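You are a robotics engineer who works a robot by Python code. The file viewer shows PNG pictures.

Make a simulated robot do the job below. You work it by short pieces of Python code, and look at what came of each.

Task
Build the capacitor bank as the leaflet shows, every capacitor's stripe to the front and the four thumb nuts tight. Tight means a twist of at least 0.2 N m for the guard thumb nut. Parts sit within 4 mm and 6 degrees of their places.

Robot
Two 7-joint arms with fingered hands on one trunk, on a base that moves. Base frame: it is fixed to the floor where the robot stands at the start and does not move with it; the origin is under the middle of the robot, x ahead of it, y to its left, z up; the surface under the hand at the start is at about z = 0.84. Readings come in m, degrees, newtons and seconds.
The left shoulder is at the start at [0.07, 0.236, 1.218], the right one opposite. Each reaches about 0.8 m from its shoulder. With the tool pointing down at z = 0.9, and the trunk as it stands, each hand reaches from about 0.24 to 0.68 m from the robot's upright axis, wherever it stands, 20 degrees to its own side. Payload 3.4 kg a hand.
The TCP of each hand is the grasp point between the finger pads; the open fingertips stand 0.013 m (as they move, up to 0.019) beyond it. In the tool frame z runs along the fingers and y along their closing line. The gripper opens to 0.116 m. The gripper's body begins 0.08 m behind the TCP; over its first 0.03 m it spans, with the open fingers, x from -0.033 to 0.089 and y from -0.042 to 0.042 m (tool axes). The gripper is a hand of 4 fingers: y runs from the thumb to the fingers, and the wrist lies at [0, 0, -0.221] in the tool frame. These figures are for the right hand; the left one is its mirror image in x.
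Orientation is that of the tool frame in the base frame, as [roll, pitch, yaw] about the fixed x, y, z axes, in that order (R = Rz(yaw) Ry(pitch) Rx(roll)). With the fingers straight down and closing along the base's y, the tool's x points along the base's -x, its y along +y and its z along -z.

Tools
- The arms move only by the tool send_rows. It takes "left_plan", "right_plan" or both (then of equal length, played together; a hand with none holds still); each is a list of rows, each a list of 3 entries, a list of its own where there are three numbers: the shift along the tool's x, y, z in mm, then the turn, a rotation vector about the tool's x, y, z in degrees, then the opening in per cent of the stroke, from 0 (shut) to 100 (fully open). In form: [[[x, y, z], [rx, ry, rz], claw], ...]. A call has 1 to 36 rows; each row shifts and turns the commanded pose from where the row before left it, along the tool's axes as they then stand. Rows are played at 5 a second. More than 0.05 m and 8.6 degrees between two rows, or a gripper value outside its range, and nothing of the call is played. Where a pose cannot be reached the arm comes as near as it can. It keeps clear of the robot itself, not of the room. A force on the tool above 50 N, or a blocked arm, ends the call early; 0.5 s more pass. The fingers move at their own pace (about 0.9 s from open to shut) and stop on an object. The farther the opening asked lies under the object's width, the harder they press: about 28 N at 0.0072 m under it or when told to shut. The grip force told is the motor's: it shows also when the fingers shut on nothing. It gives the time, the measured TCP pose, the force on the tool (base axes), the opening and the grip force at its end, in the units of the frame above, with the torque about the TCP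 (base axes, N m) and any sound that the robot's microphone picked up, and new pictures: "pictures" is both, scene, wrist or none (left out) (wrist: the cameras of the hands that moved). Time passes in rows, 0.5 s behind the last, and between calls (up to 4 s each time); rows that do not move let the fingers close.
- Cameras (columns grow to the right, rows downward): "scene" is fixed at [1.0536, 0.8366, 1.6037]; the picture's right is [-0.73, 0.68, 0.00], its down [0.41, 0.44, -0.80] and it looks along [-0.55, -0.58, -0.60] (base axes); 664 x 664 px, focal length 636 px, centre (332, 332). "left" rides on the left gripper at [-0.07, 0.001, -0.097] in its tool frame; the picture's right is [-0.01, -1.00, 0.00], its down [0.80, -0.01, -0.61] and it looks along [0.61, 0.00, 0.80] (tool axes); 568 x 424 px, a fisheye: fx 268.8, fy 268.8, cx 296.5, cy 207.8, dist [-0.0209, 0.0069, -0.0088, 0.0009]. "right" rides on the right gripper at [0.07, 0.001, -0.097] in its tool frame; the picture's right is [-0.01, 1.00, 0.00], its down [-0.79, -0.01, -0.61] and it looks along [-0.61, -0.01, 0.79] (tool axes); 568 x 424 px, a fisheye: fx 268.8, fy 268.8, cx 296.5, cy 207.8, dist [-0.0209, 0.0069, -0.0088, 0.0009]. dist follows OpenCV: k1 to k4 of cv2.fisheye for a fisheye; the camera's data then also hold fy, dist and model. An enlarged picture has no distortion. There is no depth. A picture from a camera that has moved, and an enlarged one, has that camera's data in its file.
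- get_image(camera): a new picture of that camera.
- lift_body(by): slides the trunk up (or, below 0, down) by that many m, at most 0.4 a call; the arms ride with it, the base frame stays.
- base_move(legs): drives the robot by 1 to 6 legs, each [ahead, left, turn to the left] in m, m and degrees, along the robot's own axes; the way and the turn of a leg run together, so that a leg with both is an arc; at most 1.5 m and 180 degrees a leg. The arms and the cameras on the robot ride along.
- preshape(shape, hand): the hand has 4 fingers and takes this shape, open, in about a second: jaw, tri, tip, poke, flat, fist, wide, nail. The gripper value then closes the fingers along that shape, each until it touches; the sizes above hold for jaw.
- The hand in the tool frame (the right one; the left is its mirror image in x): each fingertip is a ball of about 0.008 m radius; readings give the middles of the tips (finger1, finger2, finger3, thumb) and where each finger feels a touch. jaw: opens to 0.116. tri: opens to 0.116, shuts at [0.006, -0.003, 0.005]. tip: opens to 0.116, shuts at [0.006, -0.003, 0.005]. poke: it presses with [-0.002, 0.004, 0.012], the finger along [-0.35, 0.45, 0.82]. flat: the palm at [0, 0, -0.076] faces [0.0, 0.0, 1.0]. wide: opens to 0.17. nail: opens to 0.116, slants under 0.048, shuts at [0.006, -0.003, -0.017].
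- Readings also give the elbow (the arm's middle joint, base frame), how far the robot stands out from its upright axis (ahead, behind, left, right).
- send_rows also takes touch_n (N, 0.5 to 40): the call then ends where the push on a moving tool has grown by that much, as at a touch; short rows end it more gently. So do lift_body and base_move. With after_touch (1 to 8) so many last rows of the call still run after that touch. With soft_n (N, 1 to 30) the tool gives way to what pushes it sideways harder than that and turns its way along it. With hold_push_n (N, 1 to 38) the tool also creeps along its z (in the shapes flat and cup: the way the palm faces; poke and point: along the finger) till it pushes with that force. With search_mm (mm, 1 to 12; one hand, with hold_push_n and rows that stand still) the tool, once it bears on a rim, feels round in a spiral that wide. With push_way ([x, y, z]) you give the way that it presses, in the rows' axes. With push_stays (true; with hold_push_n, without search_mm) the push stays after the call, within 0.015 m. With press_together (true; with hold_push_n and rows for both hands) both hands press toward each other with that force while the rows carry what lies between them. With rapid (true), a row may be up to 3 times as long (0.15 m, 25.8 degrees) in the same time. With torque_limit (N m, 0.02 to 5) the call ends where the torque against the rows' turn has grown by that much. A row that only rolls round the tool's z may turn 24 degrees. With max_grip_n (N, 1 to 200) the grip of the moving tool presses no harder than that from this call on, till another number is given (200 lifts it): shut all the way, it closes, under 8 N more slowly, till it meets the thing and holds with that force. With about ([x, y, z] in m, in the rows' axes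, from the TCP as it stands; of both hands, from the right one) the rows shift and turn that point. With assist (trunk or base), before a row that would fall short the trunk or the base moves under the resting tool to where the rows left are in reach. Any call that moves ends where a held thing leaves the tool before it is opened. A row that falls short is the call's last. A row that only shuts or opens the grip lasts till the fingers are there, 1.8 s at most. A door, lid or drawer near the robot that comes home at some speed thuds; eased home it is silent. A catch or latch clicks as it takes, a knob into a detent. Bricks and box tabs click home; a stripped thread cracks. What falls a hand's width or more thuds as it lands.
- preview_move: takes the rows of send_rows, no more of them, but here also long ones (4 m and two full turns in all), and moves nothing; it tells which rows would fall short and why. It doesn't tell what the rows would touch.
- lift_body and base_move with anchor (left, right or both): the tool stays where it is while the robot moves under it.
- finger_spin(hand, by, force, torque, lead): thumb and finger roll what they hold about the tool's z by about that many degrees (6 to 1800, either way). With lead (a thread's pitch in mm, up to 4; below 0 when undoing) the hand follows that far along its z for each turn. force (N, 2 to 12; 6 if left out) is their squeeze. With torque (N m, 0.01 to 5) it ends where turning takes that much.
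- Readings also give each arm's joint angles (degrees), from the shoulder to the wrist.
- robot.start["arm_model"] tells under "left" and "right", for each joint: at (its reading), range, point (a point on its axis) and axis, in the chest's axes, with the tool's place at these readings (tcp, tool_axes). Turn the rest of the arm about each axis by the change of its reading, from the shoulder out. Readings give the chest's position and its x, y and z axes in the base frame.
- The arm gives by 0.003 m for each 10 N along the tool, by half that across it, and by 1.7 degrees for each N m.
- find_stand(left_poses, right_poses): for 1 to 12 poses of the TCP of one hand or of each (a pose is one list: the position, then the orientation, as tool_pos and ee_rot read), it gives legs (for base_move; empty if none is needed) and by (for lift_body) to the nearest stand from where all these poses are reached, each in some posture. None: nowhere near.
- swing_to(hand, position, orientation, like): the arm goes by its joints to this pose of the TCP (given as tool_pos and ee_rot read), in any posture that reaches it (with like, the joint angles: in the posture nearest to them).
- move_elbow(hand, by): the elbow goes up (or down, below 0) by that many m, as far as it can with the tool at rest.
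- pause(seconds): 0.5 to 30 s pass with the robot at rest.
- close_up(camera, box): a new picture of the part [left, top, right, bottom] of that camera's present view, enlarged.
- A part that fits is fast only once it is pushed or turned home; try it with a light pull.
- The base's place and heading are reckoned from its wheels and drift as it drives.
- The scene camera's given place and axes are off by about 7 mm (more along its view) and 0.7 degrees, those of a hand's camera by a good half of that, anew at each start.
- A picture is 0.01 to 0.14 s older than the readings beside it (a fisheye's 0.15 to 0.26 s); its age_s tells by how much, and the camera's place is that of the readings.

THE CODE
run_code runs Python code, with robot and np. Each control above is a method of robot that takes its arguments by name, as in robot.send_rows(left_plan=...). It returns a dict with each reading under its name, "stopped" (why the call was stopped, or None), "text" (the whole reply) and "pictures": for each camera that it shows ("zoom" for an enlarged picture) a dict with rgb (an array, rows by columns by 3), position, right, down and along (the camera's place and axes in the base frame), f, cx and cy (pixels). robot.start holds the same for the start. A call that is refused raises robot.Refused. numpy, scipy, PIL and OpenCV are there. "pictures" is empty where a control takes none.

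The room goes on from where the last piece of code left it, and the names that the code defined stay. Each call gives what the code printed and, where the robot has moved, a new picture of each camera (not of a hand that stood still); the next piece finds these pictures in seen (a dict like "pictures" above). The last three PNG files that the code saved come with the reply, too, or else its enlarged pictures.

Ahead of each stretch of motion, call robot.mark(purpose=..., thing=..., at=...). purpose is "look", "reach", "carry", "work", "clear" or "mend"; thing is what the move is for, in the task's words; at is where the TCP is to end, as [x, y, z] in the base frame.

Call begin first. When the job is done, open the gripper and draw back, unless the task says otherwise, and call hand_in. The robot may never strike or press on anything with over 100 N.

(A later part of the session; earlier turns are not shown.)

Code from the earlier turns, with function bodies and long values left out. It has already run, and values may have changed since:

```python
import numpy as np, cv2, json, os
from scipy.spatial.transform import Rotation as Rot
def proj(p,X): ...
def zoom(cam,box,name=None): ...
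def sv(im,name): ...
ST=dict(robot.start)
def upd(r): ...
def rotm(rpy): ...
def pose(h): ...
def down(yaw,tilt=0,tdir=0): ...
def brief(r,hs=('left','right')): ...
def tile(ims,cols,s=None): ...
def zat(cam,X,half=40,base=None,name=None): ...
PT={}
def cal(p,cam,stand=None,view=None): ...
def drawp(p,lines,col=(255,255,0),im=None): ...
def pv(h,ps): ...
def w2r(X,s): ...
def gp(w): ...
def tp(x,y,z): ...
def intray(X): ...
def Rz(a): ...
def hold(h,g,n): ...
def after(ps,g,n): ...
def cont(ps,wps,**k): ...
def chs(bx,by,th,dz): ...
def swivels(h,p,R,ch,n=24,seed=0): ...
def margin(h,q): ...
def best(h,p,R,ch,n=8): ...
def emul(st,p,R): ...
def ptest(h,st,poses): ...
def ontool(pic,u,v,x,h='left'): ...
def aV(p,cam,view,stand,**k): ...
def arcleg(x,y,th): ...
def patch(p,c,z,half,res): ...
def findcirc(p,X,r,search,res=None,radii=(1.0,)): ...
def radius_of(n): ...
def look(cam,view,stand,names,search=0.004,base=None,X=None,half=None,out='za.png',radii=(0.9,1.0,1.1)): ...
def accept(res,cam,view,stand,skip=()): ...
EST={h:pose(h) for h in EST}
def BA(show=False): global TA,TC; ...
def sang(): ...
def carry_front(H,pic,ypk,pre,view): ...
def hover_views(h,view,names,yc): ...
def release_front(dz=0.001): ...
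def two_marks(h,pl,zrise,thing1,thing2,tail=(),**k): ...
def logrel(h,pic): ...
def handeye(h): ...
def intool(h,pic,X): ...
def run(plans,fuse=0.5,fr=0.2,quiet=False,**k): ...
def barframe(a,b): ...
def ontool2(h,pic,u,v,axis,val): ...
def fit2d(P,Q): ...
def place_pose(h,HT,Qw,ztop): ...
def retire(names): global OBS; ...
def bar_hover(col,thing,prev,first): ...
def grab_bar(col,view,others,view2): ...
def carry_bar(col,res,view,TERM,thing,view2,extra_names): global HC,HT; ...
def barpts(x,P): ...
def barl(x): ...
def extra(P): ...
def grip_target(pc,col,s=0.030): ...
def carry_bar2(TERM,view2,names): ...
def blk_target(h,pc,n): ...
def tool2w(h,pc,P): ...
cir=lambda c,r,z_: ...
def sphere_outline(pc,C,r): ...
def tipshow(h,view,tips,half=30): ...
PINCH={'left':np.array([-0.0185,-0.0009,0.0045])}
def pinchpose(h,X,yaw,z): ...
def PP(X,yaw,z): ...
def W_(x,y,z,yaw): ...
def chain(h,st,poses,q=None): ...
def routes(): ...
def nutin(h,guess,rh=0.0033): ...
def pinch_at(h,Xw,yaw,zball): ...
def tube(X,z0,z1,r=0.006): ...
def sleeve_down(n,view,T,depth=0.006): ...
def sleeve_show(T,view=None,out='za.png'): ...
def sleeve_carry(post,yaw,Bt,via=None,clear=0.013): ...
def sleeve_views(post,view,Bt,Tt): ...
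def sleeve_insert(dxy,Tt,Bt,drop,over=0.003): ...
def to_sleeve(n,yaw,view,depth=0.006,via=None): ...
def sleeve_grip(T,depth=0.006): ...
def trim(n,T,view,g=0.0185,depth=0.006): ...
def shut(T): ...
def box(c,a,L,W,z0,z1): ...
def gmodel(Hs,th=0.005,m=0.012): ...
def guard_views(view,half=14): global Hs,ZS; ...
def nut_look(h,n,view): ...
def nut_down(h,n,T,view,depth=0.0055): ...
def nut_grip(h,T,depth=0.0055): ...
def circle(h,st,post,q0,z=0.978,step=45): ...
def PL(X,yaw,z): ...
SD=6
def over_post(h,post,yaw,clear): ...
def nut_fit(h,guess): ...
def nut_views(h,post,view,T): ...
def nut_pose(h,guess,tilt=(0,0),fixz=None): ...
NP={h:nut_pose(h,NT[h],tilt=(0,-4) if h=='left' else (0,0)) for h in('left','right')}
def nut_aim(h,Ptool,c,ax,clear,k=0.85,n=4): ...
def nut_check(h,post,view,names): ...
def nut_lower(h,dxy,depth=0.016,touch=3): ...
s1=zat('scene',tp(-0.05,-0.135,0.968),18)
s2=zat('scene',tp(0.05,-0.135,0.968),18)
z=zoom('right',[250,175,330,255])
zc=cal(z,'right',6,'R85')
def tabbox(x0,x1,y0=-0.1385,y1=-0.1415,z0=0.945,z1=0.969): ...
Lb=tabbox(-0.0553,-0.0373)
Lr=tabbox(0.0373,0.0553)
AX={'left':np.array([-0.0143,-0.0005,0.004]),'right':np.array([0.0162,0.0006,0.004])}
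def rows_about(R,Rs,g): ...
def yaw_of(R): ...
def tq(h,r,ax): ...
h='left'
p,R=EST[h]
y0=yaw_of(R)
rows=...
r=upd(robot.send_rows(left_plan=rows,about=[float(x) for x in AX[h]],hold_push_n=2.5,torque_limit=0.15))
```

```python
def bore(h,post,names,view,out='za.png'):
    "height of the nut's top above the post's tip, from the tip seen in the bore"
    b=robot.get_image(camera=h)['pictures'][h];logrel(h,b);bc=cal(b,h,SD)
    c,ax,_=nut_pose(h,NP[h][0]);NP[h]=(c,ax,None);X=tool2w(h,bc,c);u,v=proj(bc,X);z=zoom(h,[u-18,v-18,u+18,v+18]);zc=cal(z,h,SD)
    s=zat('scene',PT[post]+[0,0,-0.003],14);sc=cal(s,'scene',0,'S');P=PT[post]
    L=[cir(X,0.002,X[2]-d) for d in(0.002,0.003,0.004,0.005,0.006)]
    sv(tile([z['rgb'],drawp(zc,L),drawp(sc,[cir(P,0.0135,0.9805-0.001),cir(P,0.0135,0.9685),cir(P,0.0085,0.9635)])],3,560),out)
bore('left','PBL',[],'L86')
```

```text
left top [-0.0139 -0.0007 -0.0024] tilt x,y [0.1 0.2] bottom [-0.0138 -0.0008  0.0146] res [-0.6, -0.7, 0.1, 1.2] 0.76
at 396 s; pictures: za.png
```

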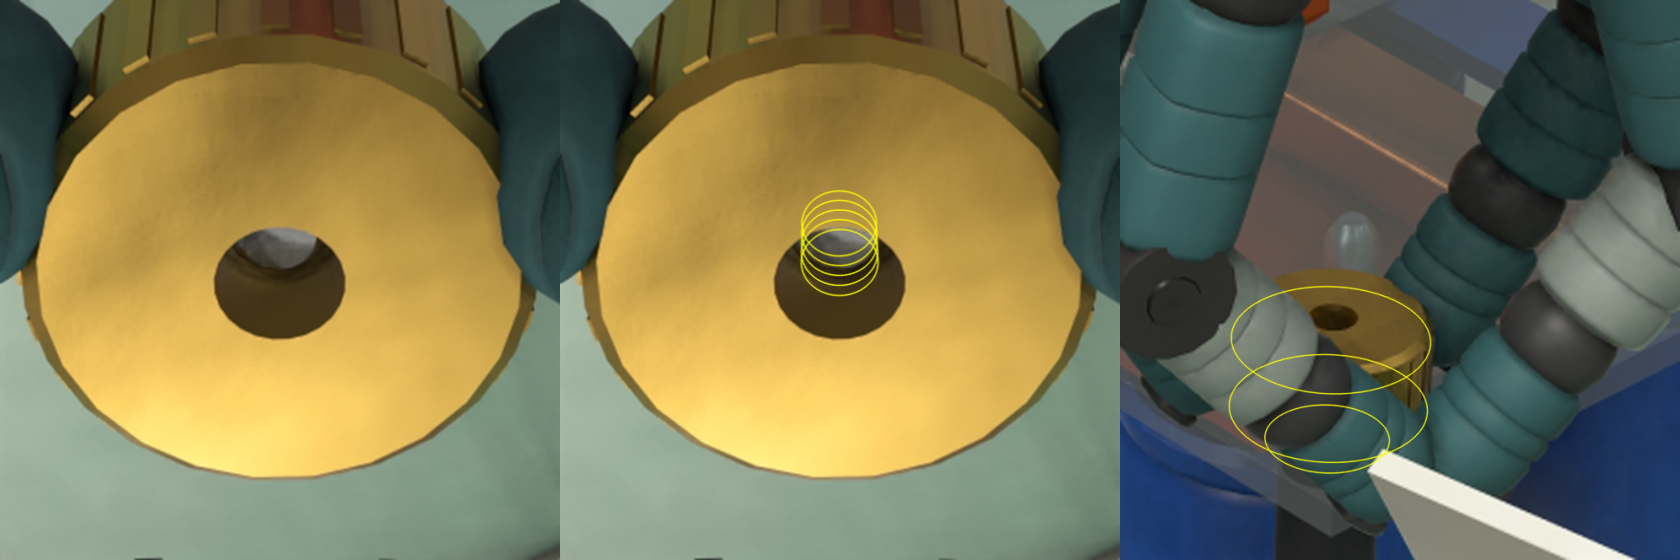

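```python
def lean(h,yaw,th): return down(yaw)@Rot.from_rotvec([0,np.radians(th if h=='left' else -th),0]).as_matrix()
h='right';bore(h,'PFR',[],'R86',out='zb.png')
p,R=EST[h];y0=yaw_of(R)
Rs=[lean(h,y0,5),lean(h,y0-6,8)]+[lean(h,y0-6-8.5*i,8) for i in range(1,35)]
rows=rows_about(R,Rs,0);way=[float(x) for x in Rs[-1].T@[0,0,-1.]]
print(robot.preview_move(right_plan=rows,about=[float(x) for x in AX[h]])['text'])
robot.mark(purpose='work',thing='thumb nut',at=[float(x) for x in w2r(PT['PFR'],6)+[0,0,0.004]])
r=upd(robot.send_rows(right_plan=rows,about=[float(x) for x in AX[h]],hold_push_n=2.5,torque_limit=0.15));brief(r,(h,));print([l for l in r['text'].split('\n') if l.split(':')[0] not in robot.start]);print('tq',tq(h,r,AX[h]),r['right_fingertips'])
EST[h]=pose(h);NP[h]=(NP[h][0],NP[h][1],None)
bore(h,'PFR',[],'R87')
```

```text
right top [ 0.016   0.0009 -0.0023] tilt x,y [0.5 1.3] bottom [0.0164 0.0008 0.0147] res [-0.3, -0.5, 0.4, 0.4] 0.72
every row is in reach
right fingertips at the last pose, as now bent (base frame): [[0.171, -0.042, 0.977], [0.21, -0.033, 0.983], [0.216, -0.042, 0.983], [0.191, -0.073, 0.977]]
t 404.1 stopped: None
right [0.1949, -0.0487, 0.9827] [179.7, 7.8, -147.5] F [-2.8, -2.4, 1.0] T [-0.03, 0.01, 0.04] w 0.0144 gf 10.1 q [69.7, 51.7, -70.3, 138.9, -101.9, 96.6, 141.8] elb [0.1141, -0.3596, 1.1433]
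['left_touch: [[-0.0168, 0.0122, 0.0042], -, -, [-0.0172, -0.0122, 0.0045]]', 'right_touch: [[0.0162, 0.0127, 0.0042], -, -, [0.0178, -0.0123, 0.0041]]', "right joints allow a turn about the tool's z of: [30.0, -310.0]"]
tq 0.029673601155959958 [[0.0193, 0.0184, 0.0045], [-0.0196, 0.0057, 0.0036], [-0.0195, -0.0057, 0.0036], [0.0182, -0.0188, 0.0049]]
right top [ 0.0154  0.001  -0.0019] tilt x,y [-1.4  0.5] bottom [0.0156 0.0014 0.0151] res [-1.0, -1.4, 0.2, 0.6] 1.76
at 404 s; pictures: scene, right, zb.png, za.png
```

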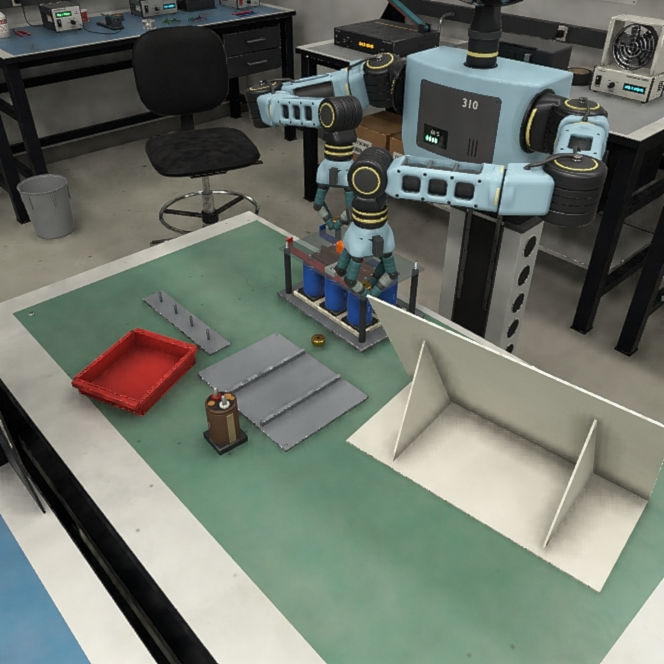

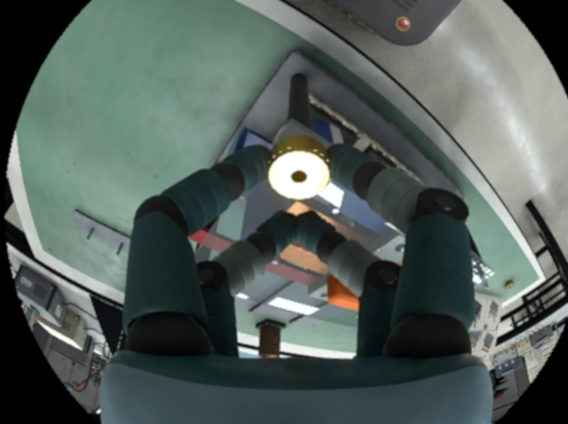

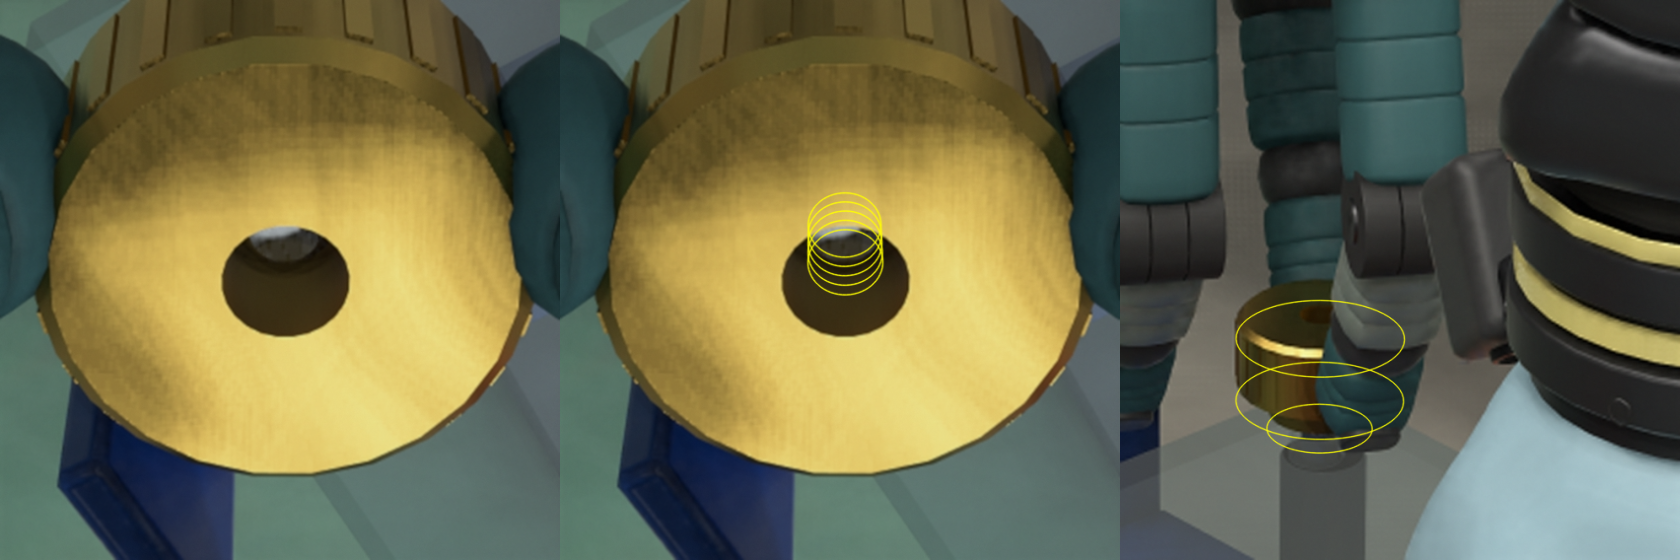

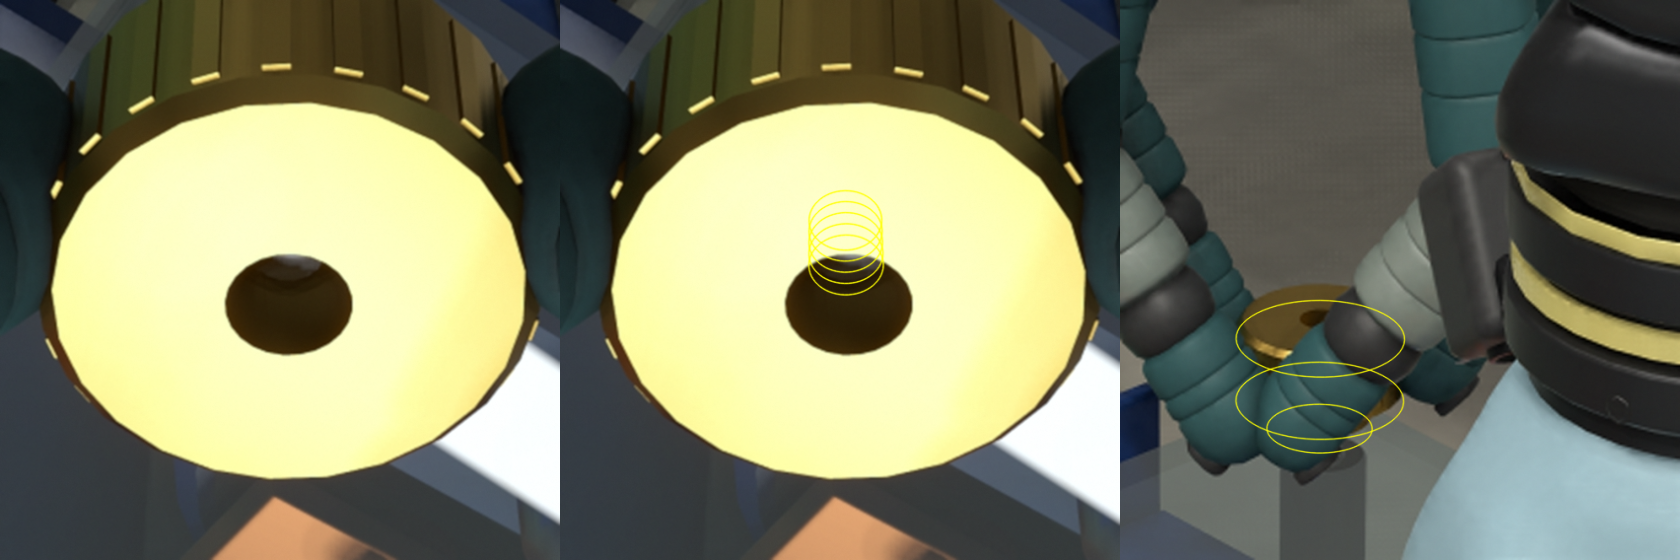

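```python
TRUE={'left':np.array([-0.019,0,0.0045]),'right':np.array([0.019,0,0.0045])}
LEAN={'left':0,'right':8};SG={'left':-1,'right':1}
def nut_here(h,guess=None):
    "the seated nut's top centre in the true tool frame"
    th=LEAN[h]*SG[h];g=NP[h][0] if guess is None else guess
    b=robot.get_image(camera=h)['pictures'][h];bc=cal(b,h);X=tool2w(h,bc,g);u,v=proj(bc,X);z=zoom(h,[u-30,v-30,u+30,v+30]);zc=cal(z,h)
    Y,s,rr,sh=findcirc(zc,X,0.0033,0.005);g2=intool(h,zc,Y)
    c,ax,im=nut_pose(h,g2,tilt=(0,th));NP[h]=(c,ax,im);return c+TRUE[h]-PINCH[h]
def ramp(total,vmax,acc):
    n=1
    while True:
        s=np.minimum(vmax,np.minimum(acc*(np.arange(n)+1),acc*(n-np.arange(n))))
        if s.sum()>=total: return np.cumsum(s)*total/s.sum()
        n+=1
def q7room(h,back):
    q=ST[h+'_joint angles'][6]*SG[h];return (166+q) if back else (166-q)
def rewind(h,T,total,depth=0.0045,lift=0.002,g=0.0355):
    p,R=EST[h];N=p+R@T;y0=yaw_of(R);th=LEAN[h];A0=R.T@(N-[0,0,depth]-p);A1=TRUE[h];ps=[]
    ps=[(p+[0,0,lift*0.3],R,gp(0.030)),(p+[0,0,lift*0.7],R,gp(g))];an=ramp(total,22,8)
    for i,a in enumerate(an):
        s=min(1,(i+1)/4);Ri=lean(h,y0+a,th);e=min(1,(len(an)-1-i)/3)
        pi=N-[0,0,depth]-Ri@(A0+(A1-A0)*s);pi[2]=max(pi[2]+lift*e,(p[2]+lift)*(1-s)+(pi[2]+lift*e)*s);ps.append((pi,Ri,gp(g)))
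    return ps+after(ps,gp(g),2)
T_={h:nut_here(h) for h in('left','right')};print(T_)
pl={h:rewind(h,T_[h],q7room(h,True)-2) for h in T_}
for h in pl: print(h,q7room(h,True),[round(float(q[0][2]),4) for q in pl[h]]);pv(h,pl[h])
sv(tile([NP[h][2] for h in NP],2),'za.png')
```

```text
left top [-0.0135 -0.0008 -0.0023] tilt x,y [0.1 0.1] bottom [-0.0135 -0.0008  0.0147] res [-0.6, -0.8, 0.1, 1.3] 0.73
right top [ 0.0151  0.0011 -0.0031] tilt x,y [-0.1  7.2] bottom [0.0173 0.0011 0.0138] res [0.2, -0.6, 0.0, 0.6] 0.5
{'left': array([-0.014 ,  0.0001, -0.0023]), 'right': array([ 0.0153,  0.0007, -0.0031])}
left 309.0 [0.9806, 0.9814, 0.9826, 0.9832, 0.9838, 0.9844, 0.9844, 0.9844, 0.9844, 0.9844, 0.9844, 0.9844, 0.9844, 0.9844, 0.9844, 0.9837, 0.983, 0.9824, 0.9824, 0.9824]
20 rows; every row is in reach
right 307.8 [0.9833, 0.9841, 0.9856, 0.9865, 0.9874, 0.9883, 0.9883, 0.9883, 0.9883, 0.9883, 0.9883, 0.9883, 0.9883, 0.9883, 0.9883, 0.9876, 0.9869, 0.9863, 0.9863, 0.9863]
20 rows; every row is in reach
at 404 s; pictures: scene, za.png
```

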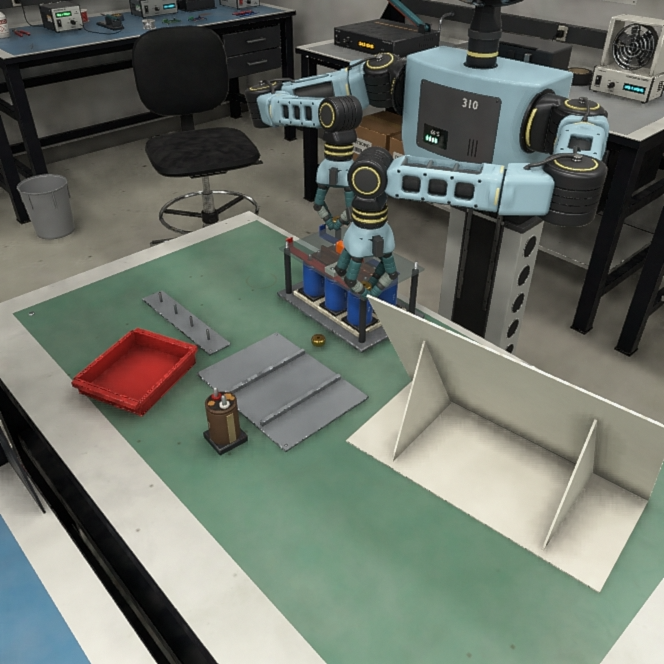

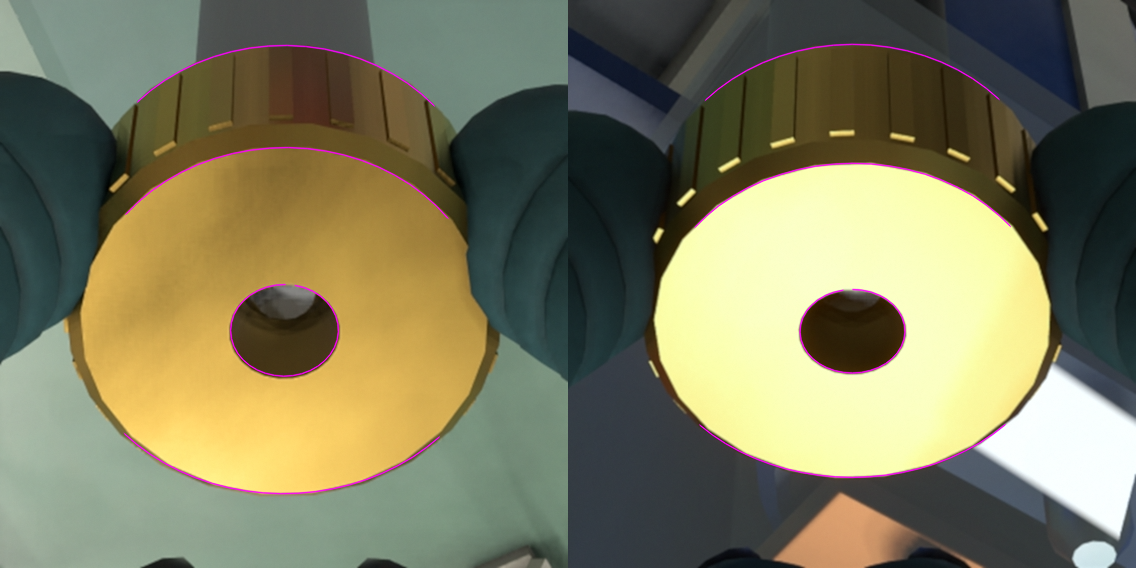

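```python
robot.mark(purpose='work',thing='thumb nuts',at=[float(x) for x in pl['right'][-1][0]])
r=run(pl,rapid=True)
T_={h:nut_here(h,PINCH[h]-[0,0,0.0045]) for h in('left','right')};print(T_)
sv(tile([NP[h][2] for h in NP],2),'za.png')
```

```text
left err mm [ 0.5 -0.2 -2. ] deg [ 0.15  0.24 -0.2 ]
right err mm [2.1 1.  1. ] deg [ 0.04 -0.44  0.23]
t 409.1 stopped: None
left [0.3536, 0.1696, 0.9804] [-179.8, 0.2, 12.2] F [-0.3, 0.2, -0.1] T [0.02, -0.02, 0.0] w 0.0358 gf 0.0 q [90.0, 28.8, -90.0, 89.7, -90.0, 90.1, 162.3] elb [0.1715, 0.4176, 1.2045]
right [0.2004, -0.0622, 0.9873] [179.8, 8.4, 158.5] F [-0.8, 0.8, 0.4] T [0.01, -0.02, -0.01] w 0.0351 gf 0.1 q [87.1, 50.3, -86.9, 137.7, -98.6, 94.5, -161.0] elb [0.1253, -0.352, 1.1953]
['left_mean force: [-0.24, -0.2, -0.23]', 'right_mean force: [0.08, -0.1, -0.52]', "left joints allow a turn about the tool's z of: [330.0, -10.0]", "right joints allow a turn about the tool's z of: [330.0, -10.0]"]
left top [-0.0184 -0.001  -0.0006] tilt x,y [-0.2 -0.1] bottom [-0.0185 -0.001   0.0164] res [-0.5, -0.6, 0.1, 1.2] 0.54
right top [0.0196 0.0003 0.0005] tilt x,y [0.1 7.9] bottom [0.0219 0.0002 0.0173] res [-0.1, -0.6, 0.1, 1.0] 0.51
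{'left': array([-0.0189, -0.0001, -0.0006]), 'right': array([ 0.0198, -0.0001,  0.0005])}
at 409 s; pictures: scene, right, left, za.png
```

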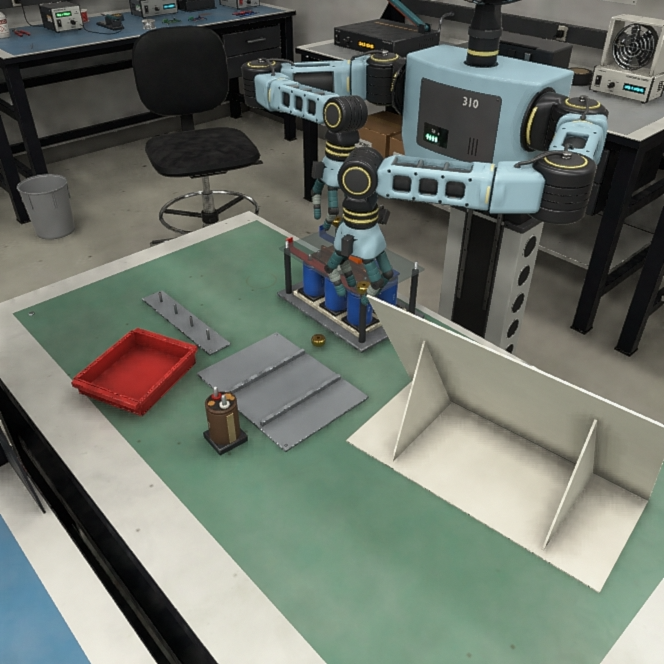

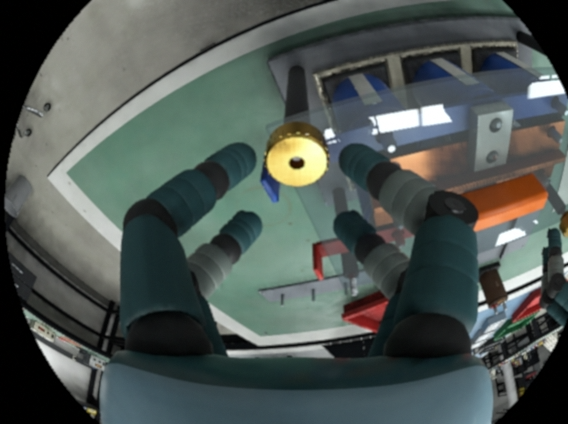

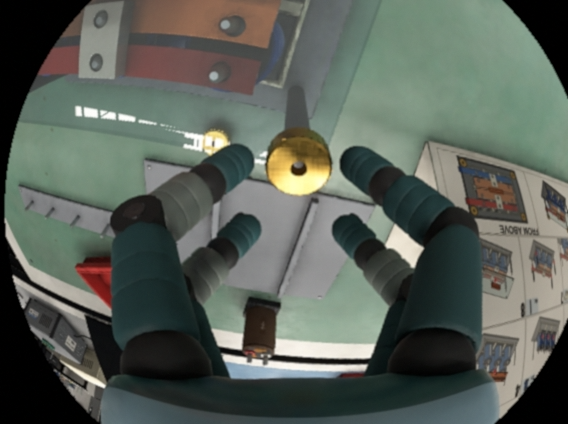

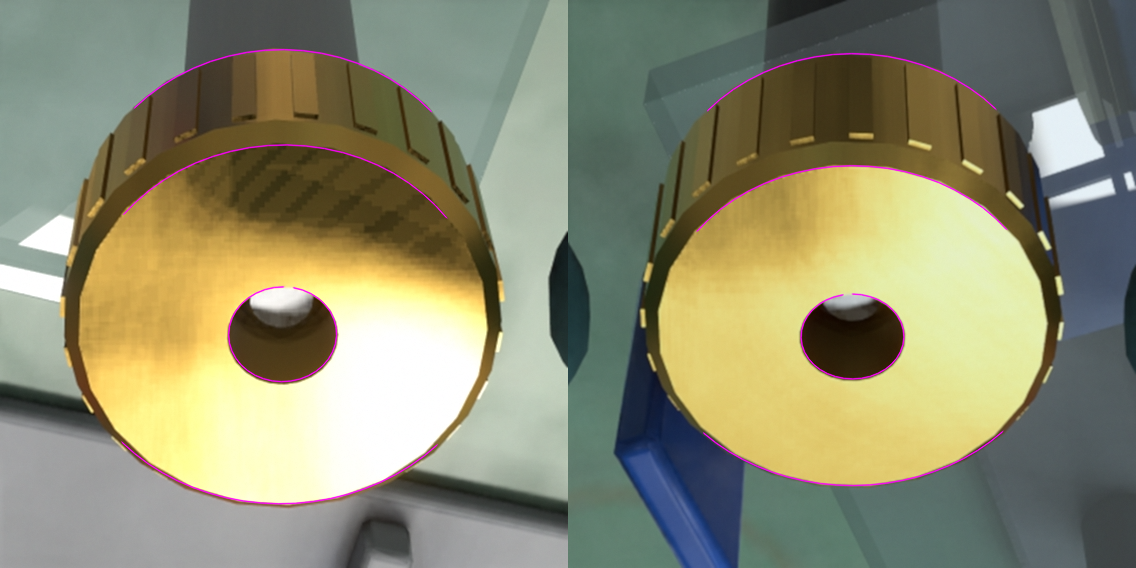

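```python
def regrip(h,T,depth=0.0047):
    p,R=EST[h];N=p+R@T;p1=N-[0,0,depth]-R@TRUE[h];print(h,'trim mm',((p1-p)*1000).round(1))
    if np.linalg.norm(p1-p)<0.0006: p1=p
    return [(p1,R,gp(0.030)),(p1,R,0.0),(p1,R,0.0),(p1,R,0.0)]
def stroke(h,start,total,vmax=17,acc=6,push=0.0006,pitch=0.0011):
    p,R,_=start;C=p+R@TRUE[h];y0=yaw_of(R);ps=[]
    for a in ramp(total,vmax,acc):
        Ri=lean(h,y0-a,LEAN[h]);ps.append((C-[0,0,push*min(1,a/30)+pitch*a/360]-Ri@TRUE[h],Ri,0.0))
    return ps
g={h:regrip(h,T_[h]) for h in T_}
r=run(g,max_grip_n=11)
pl={h:stroke(h,(EST[h][0],EST[h][1],0),q7room(h,False)-2) for h in T_}
for h in pl: pl[h]+=after(pl[h],0.0,2);pv(h,pl[h])
r=run(pl,rapid=True,torque_limit=0.16)
for h in pl: print(h,'tq',round(tq(h,r,TRUE[h]),3),r[h+'_fingertips'])
T_={h:nut_here(h) for h in('left','right')};print(T_)
sv(tile([NP[h][2] for h in NP],2),'za.png')
```

```text
left trim mm [0.  0.1 0.4]
right trim mm [-1.3  0.4 -0.9]
left err mm [ 0.2 -0.1 -1. ] deg [ 0.12  0.19 -0.36]
right err mm [ 1.8  0.  -1.1] deg [ 0.16 -0.3   0.2 ]
t 410.9 stopped: None
left [0.3536, 0.1696, 0.9804] [-179.8, 0.2, 12.0] F [0.9, 0.3, 0.1] T [0.01, -0.02, -0.03] w 0.0155 gf 0.1 q [90.0, 28.8, -90.0, 89.7, -90.0, 90.1, 162.1] elb [0.1715, 0.4176, 1.2045]
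right [0.1999, -0.0623, 0.9848] [179.7, 8.3, 158.5] F [-0.3, 0.0, -0.5] T [-0.02, 0.01, 0.01] w 0.0172 gf 0.0 q [87.0, 50.3, -87.0, 137.9, -98.7, 94.5, -160.7] elb [0.1253, -0.352, 1.1953]
['left_mean force: [-0.13, 0.32, 0.07]', 'left_touch: [-, -, -, [-0.0172, -0.0122, 0.0047]]', 'right_mean force: [-0.26, -0.18, 0.16]', "left joints allow a turn about the tool's z of: [330.0, -10.0]", "right joints allow a turn about the tool's z of: [330.0, -10.0]"]
24 rows; every row is in reach
23 rows; every row is in reach
left err mm [-1.2  0.4  1.1] deg [0.06 0.36 0.11]
right err mm [-1.4 -1.8 -1.3] deg [-0.31  0.03 -0.11]
t 416.0 stopped: None
left [0.3469, 0.1797, 0.9804] [-179.7, 0.2, 46.3] F [-0.8, 1.9, 0.8] T [0.03, 0.0, 0.02] w 0.0134 gf 10.9 q [90.2, 31.1, -90.2, 91.9, -89.7, 90.1, -163.6] elb [0.172, 0.4236, 1.2011]
right [0.1984, -0.0531, 0.9824] [-179.7, 7.9, -166.4] F [-1.9, -3.0, 0.2] T [-0.03, 0.04, 0.04] w 0.0149 gf 11.1 q [84.1, 51.9, -83.9, 138.5, -99.2, 91.6, 163.1] elb [0.1217, -0.3584, 1.1855]
['left_mean force: [-0.06, 1.51, 0.34]', 'left_touch: [[-0.0193, 0.0125, 0.0041], -, -, [-0.0179, -0.0133, 0.0037]]', 'right_mean force: [-1.2, -1.89, 0.54]', 'right_touch: [[0.0169, 0.0123, 0.0039], -, -, [0.0172, -0.0139, 0.0044]]', "left joints allow a turn about the tool's z of: [0.0, -330.0]", "right joints allow a turn about the tool's z of: [10.0, -330.0]"]
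left tq 0.041 [[-0.0191, 0.0183, 0.0037], [0.019, 0.0061, 0.004], [0.0198, -0.0048, 0.0038], [-0.0187, -0.0183, 0.003]]
right tq 0.012 [[0.0192, 0.0187, 0.0037], [-0.0193, 0.0055, 0.0048], [-0.0193, -0.0057, 0.0052], [0.0189, -0.0194, 0.0037]]
left top [-0.019  -0.0005 -0.0018] tilt x,y [-0.1 -0.1] bottom [-0.019  -0.0004  0.0152] res [-0.7, -0.7, 0.1, 1.1] 0.77
right top [ 0.0173  0.0003 -0.0008] tilt x,y [-0.3  7.6] bottom [0.0196 0.0003 0.0161] res [-0.1, -0.5, 0.2, 0.9] 0.52
{'left': array([-0.0195,  0.0004, -0.0018]), 'right': array([ 0.0175, -0.0001, -0.0008])}
at 416 s; pictures: scene, right, left, za.png
```

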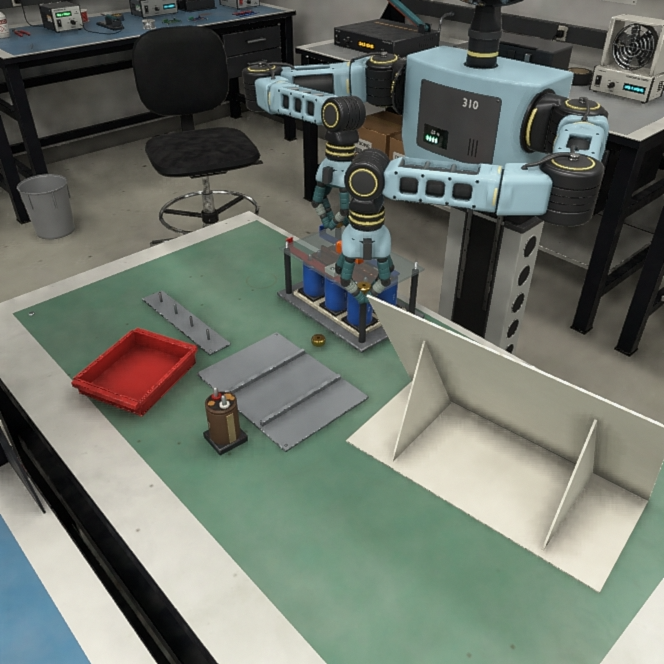

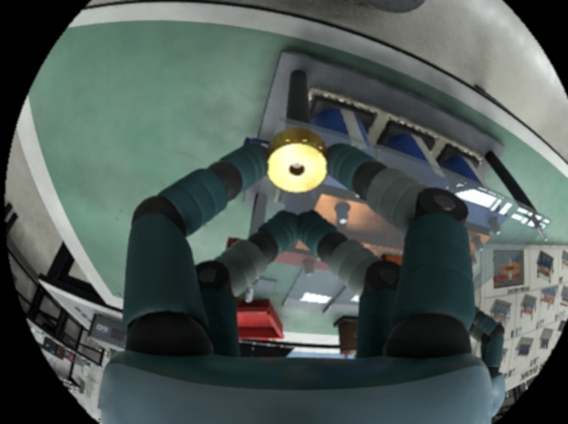

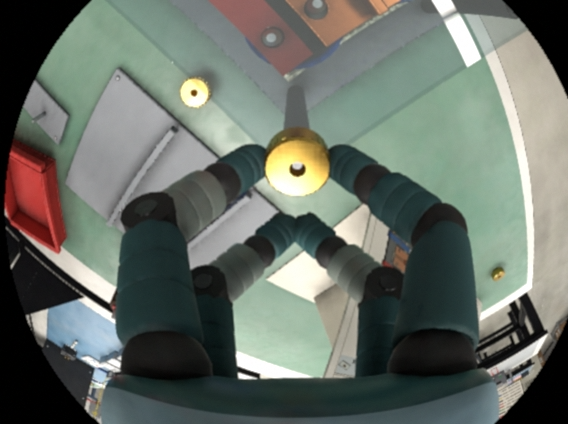

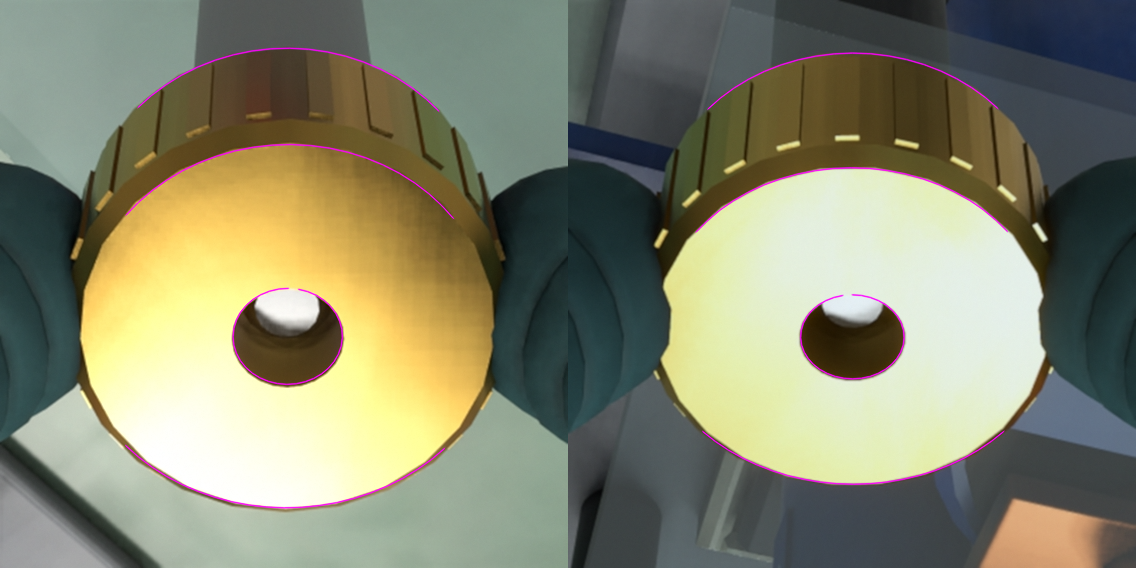

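```python
pl={h:rewind(h,T_[h],q7room(h,True)-2) for h in T_}
r=run(pl,rapid=True,quiet=True);print(r['stopped'])
T_={h:nut_here(h,PINCH[h]-[0,0,0.0045]) for h in('left','right')};print(T_)
if not r['stopped'] and all(abs(T_[h][0]-TRUE[h][0])<0.003 and abs(T_[h][1])<0.002 for h in T_):
    g={h:regrip(h,T_[h]) for h in T_};g={h:g[h]+[g[h][-1]]*2 for h in g}
    r=run(g,max_grip_n=11)
    pl={h:stroke(h,(EST[h][0],EST[h][1],0),q7room(h,False)-2,vmax=14) for h in T_}
    for h in pl: pl[h]+=after(pl[h],0.0,2)
    r=run(pl,rapid=True,torque_limit=0.13)
    for h in pl: print(h,'tq',round(tq(h,r,TRUE[h]),3),r[h+'_fingertips'])
    T_={h:nut_here(h) for h in('left','right')};print(T_)
sv(tile([NP[h][2] for h in NP],2),'za.png')
```

```text
None
left top [-0.0189 -0.0021 -0.0006] tilt x,y [-0.1 -0.3] bottom [-0.019  -0.0021  0.0164] res [-0.6, -0.3, 0.2, 1.1] 0.83
right top [ 0.0194 -0.0001  0.0009] tilt x,y [-0.1  7.7] bottom [ 0.0217 -0.0001  0.0177] res [-0.2, -0.4, 0.2, 1.0] 0.49
{'left': array([-0.0194, -0.0012, -0.0006]), 'right': array([ 0.0196, -0.0005,  0.0009])}
left trim mm [-0.6  1.   0.4]
right trim mm [-1.2 -0.1 -1.2]
left err mm [-0.8 -0.4 -0.4] deg [ 0.21  0.24 -0.09]
right err mm [-0.3  0.5  0.1] deg [-0.1  -0.05  0.1 ]
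t 423.2 stopped: None
left [0.3522, 0.1705, 0.9813] [-179.7, 0.2, 13.7] F [-1.8, 0.7, 0.1] T [-0.02, -0.02, -0.02] w 0.0151 gf 11.0 q [91.5, 29.1, -91.6, 90.3, -88.8, 89.3, 164.1] elb [0.1747, 0.419, 1.2102]
right [0.1983, -0.0616, 0.9837] [-179.9, 8.1, 160.9] F [-0.8, 0.0, -0.2] T [0.0, -0.03, 0.0] w 0.0155 gf 10.0 q [85.5, 50.0, -85.3, 137.6, -98.9, 95.5, -163.2] elb [0.1284, -0.3512, 1.1908]
['left_mean force: [-0.32, 0.06, -0.03]', 'left_touch: [[-0.0179, 0.0127, 0.004], -, -, [-0.018, -0.0129, 0.0039]]', 'right_mean force: [-0.08, -0.18, 0.39]', 'right_touch: [[0.0183, 0.0129, 0.0054], -, -, [0.0182, -0.0144, 0.0035]]', "left joints allow a turn about the tool's z of: [330.0, 0.0]", "right joints allow a turn about the tool's z of: [340.0, -10.0]"]
left err mm [-1.1 -1.3  1.2] deg [-0.14 -0.28 -0.47]
right err mm [0.9 0.1 0.6] deg [ 0.12 -0.07  0.31]
t 429.3 stopped: None
left [0.3463, 0.1785, 0.9811] [179.7, -0.1, 45.2] F [-2.7, -2.8, 0.2] T [0.03, -0.02, 0.04] w 0.0146 gf 11.1 q [89.4, 31.5, -90.3, 93.0, -90.9, 89.1, -164.0] elb [0.1719, 0.429, 1.2065]
right [0.1999, -0.0515, 0.9826] [179.9, 8.1, -166.1] F [1.6, -0.5, 0.8] T [-0.02, 0.0, 0.06] w 0.015 gf 7.8 q [79.5, 51.6, -81.6, 138.4, -102.2, 92.6, 162.5] elb [0.1217, -0.359, 1.177]
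['left_mean force: [-1.96, -2.5, -0.23]', 'left_touch: [[-0.0168, 0.0139, 0.0041], -, -, [-0.0177, -0.0131, 0.0044]]', 'right_mean force: [0.85, -0.32, 1.88]', 'right_touch: [[0.0189, 0.0128, 0.0047], -, -, [0.0184, -0.0141, 0.0043]]', "left joints allow a turn about the tool's z of: [0.0, -330.0]", "right joints allow a turn about the tool's z of: [10.0, -330.0]"]
left tq 0.033 [[-0.0193, 0.0188, 0.004], [0.0187, 0.0066, 0.0041], [0.0186, -0.0052, 0.004], [-0.0192, -0.0176, 0.0044]]
right tq 0.051 [[0.019, 0.018, 0.0035], [-0.0194, 0.005, 0.0043], [-0.0184, -0.0064, 0.0051], [0.0178, -0.0189, 0.0042]]
left top [-0.0174 -0.0003 -0.0001] tilt x,y [ 0.4 -0.2] bottom [-0.0174 -0.0004  0.0169] res [-0.4, -0.7, 0.2, 1.2] 0.76
right top [ 0.018  -0.0003 -0.0013] tilt x,y [-0.   7.6] bottom [ 0.0203 -0.0003  0.0155] res [-0.1, -0.4, 0.1, 1.0] 0.5
{'left': array([-0.0179,  0.0006, -0.0001]), 'right': array([ 0.0182, -0.0007, -0.0013])}
at 429 s; pictures: scene, za.png
```

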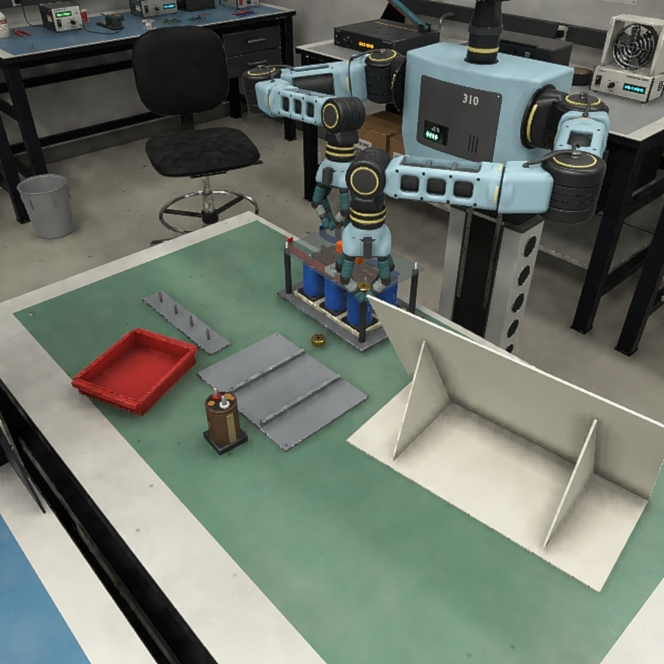

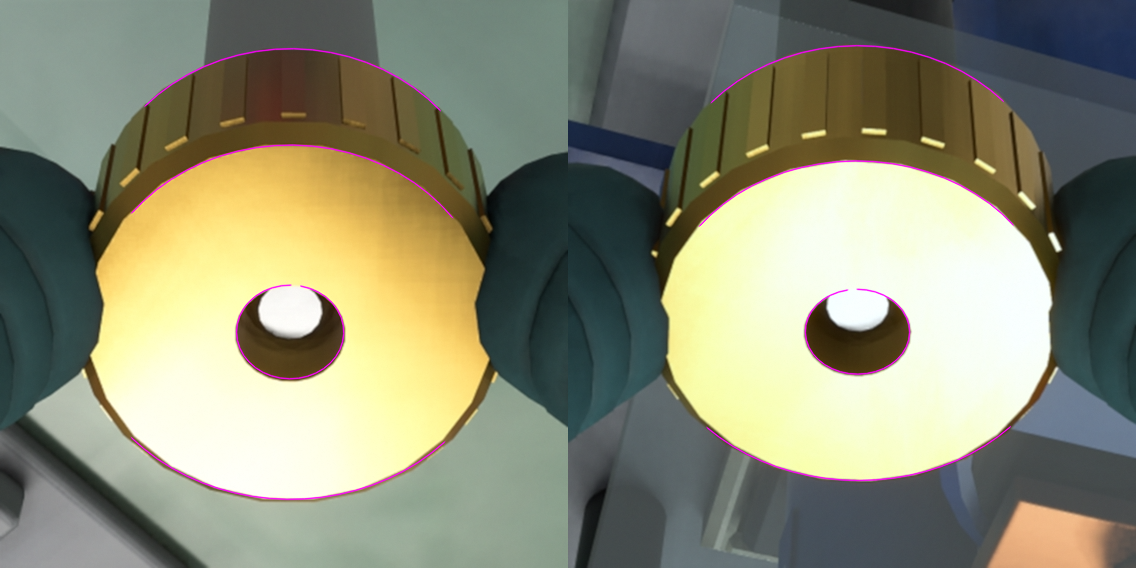

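```python
pl={h:rewind(h,T_[h],270) for h in T_}
r=run(pl,rapid=True,quiet=True);print(r['stopped'])
T_={h:nut_here(h,PINCH[h]-[0,0,0.0045]) for h in('left','right')};print(T_)
def turn(h,angs,lim,pitch=1.0):
    p,R=EST[h];y0=yaw_of(R);Rs=[lean(h,y0-a,LEAN[h]) for a in np.cumsum(angs)];rows=rows_about(R,Rs,0)
    for row,a in zip(rows,angs): row[0]=[round(float(x),4) for x in Rs[0].T@[0,0,-pitch*a/360]]
    r=upd(robot.send_rows(**{h+'_plan':rows},about=[float(x) for x in TRUE[h]],torque_limit=lim));EST[h]=pose(h)
    print(h,'turned',round((y0-yaw_of(EST[h][1])+10)%360-10,1),'stopped',r['stopped'],'tq',round(tq(h,r,TRUE[h]),3),'F',r[h+'_ft_force'],'T',r[h+'_wrist_torque'],'gf',r[h+'_grip_force'],'q7',r[h+'_joint angles'][6]);print('  tips',r[h+'_fingertips'],'touch',r.get(h+'_touch'),[l for l in r['text'].split('\n') if 'sound' in l or 'hear' in l]);return r
if not r['stopped'] and all(abs(T_[h][0]-TRUE[h][0])<0.003 and abs(T_[h][1])<0.002 for h in T_):
    g={h:regrip(h,T_[h]) for h in T_};g={h:g[h]+[g[h][-1]]*2 for h in g}
    r=run(g,max_grip_n=20)
    r=turn('left',[4]+[8]*31,0.13)
```

```text
None
left top [-0.0192 -0.0006  0.    ] tilt x,y [-0.3 -0.2] bottom [-0.0193 -0.0005  0.017 ] res [-0.8, -0.4, 0.2, 0.8] 0.78
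right top [ 0.0196  0.0022 -0.    ] tilt x,y [-0.3  7.6] bottom [0.0219 0.0022 0.0168] res [-0.5, -0.2, 0.1, 0.4] 0.57
{'left': array([-0.0197,  0.0003,  0.    ]), 'right': array([ 0.0198,  0.0018, -0.    ])}
left trim mm [-0.7  0.3 -0.2]
right trim mm [ 1.4  1.8 -0.3]
left err mm [ 0.2 -0.5  0.5] deg [ 0.   -0.   -0.24]
right err mm [-0.2 -0.4 -0.3] deg [-0.04  0.07 -0.24]
t 435.8 stopped: None
left [0.3472, 0.1524, 0.9809] [180.0, 0.0, -44.7] F [-0.6, -0.1, 1.4] T [0.01, 0.04, 0.01] w 0.0151 gf 15.1 q [86.6, 26.6, -87.7, 89.6, -93.1, 90.7, 107.5] elb [0.1763, 0.4087, 1.2042]
right [0.1873, -0.0724, 0.9832] [-179.9, 8.0, 103.4] F [0.6, -0.5, 0.8] T [0.0, 0.01, 0.0] w 0.0147 gf 12.3 q [81.9, 47.5, -84.8, 134.7, -96.8, 100.9, -105.9] elb [0.1359, -0.3429, 1.1908]
['left_mean force: [-0.16, -0.38, 0.12]', 'left_touch: [[-0.0191, 0.0136, 0.0049], -, -, [-0.0187, -0.0133, 0.0044]]', 'right_mean force: [0.01, 0.03, 0.22]', 'right_touch: [[0.0189, 0.0126, 0.0053], -, -, [0.0177, -0.0131, 0.004]]', "left joints allow a turn about the tool's z of: [280.0, -60.0]", "right joints allow a turn about the tool's z of: [280.0, -60.0]"]
left turned 177.1 stopped stopped in row 24 (left hand): the torque grew by the amount asked; the commanded pose is now the measured one tq 0.096 F [0.9, -0.5, 0.0] T [0.02, 0.01, 0.1] gf 19.7 q7 -66.6
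  tips [[-0.0187, 0.0184, 0.0042], [0.0188, 0.0052, 0.0042], [0.0185, -0.0049, 0.0039], [-0.02, -0.0194, 0.0033]] touch [[-0.0186, 0.0128, 0.0034], None, None, [-0.0202, -0.0124, 0.0024]] []
at 442 s; pictures: scene, right, left, 1368_zoom.png, 1370_zoom.png, 1372_zoom.png
```

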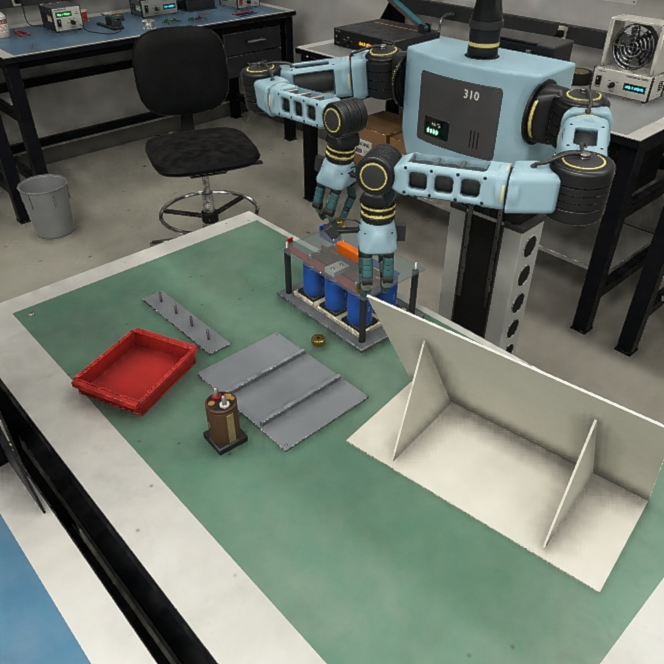

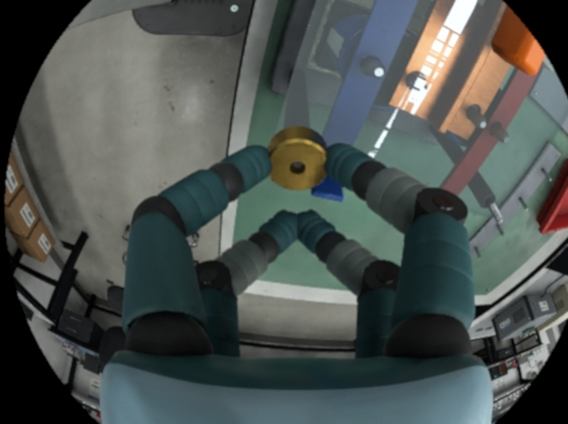

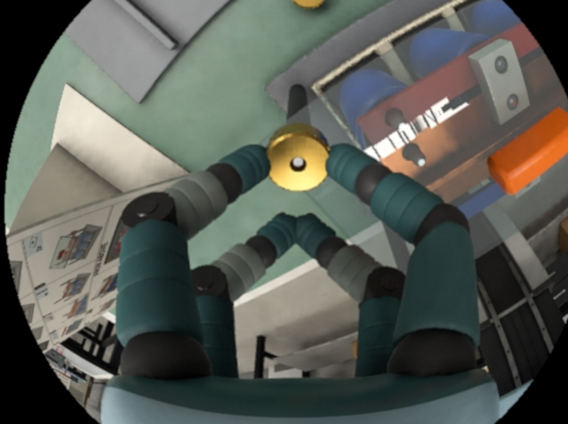

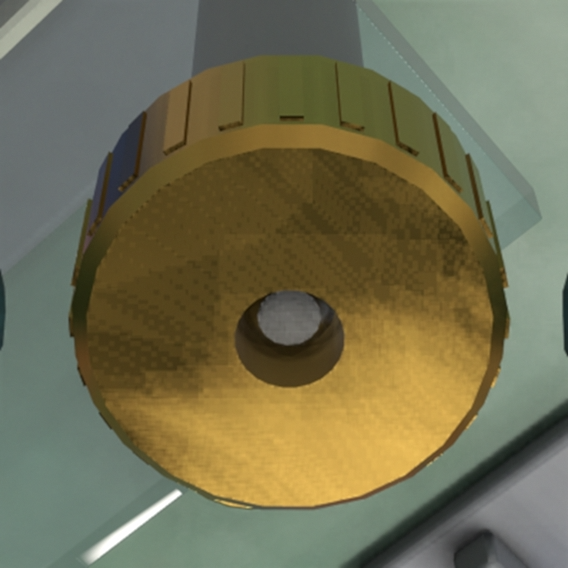

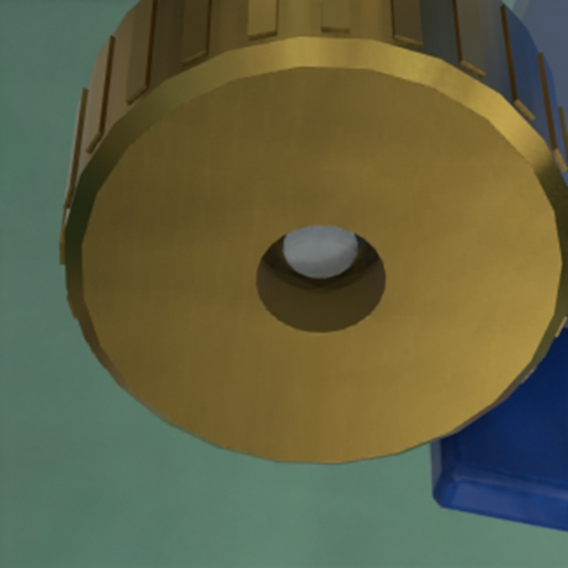

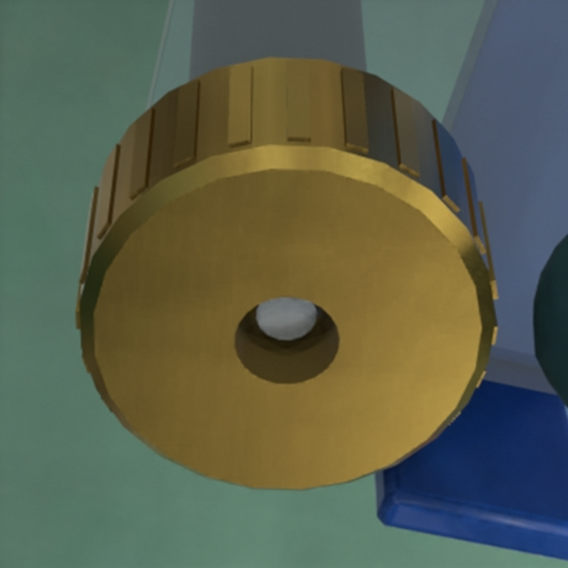

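```python
z0=zoom('left',[255,115,339,199])
r=turn('left',[2.5]*12,0.14)
z1=zoom('left',[255,115,339,199]);sv(tile([z0,z1],2),'za.png')
```

```text
left turned 21.0 stopped stopped in row 10 (left hand): the torque grew by the amount asked; the commanded pose is now the measured one tq 0.19 F [0.4, 0.4, 0.0] T [0.02, 0.02, 0.2] gf 19.8 q7 -89.1
  tips [[-0.0189, 0.0168, 0.0052], [0.0188, 0.0052, 0.0042], [0.0185, -0.0049, 0.0039], [-0.0186, -0.0175, 0.0037]] touch [[-0.0186, 0.0132, 0.0042], None, None, [-0.0187, -0.014, 0.0037]] []
at 446 s; pictures: scene, left, za.png
```

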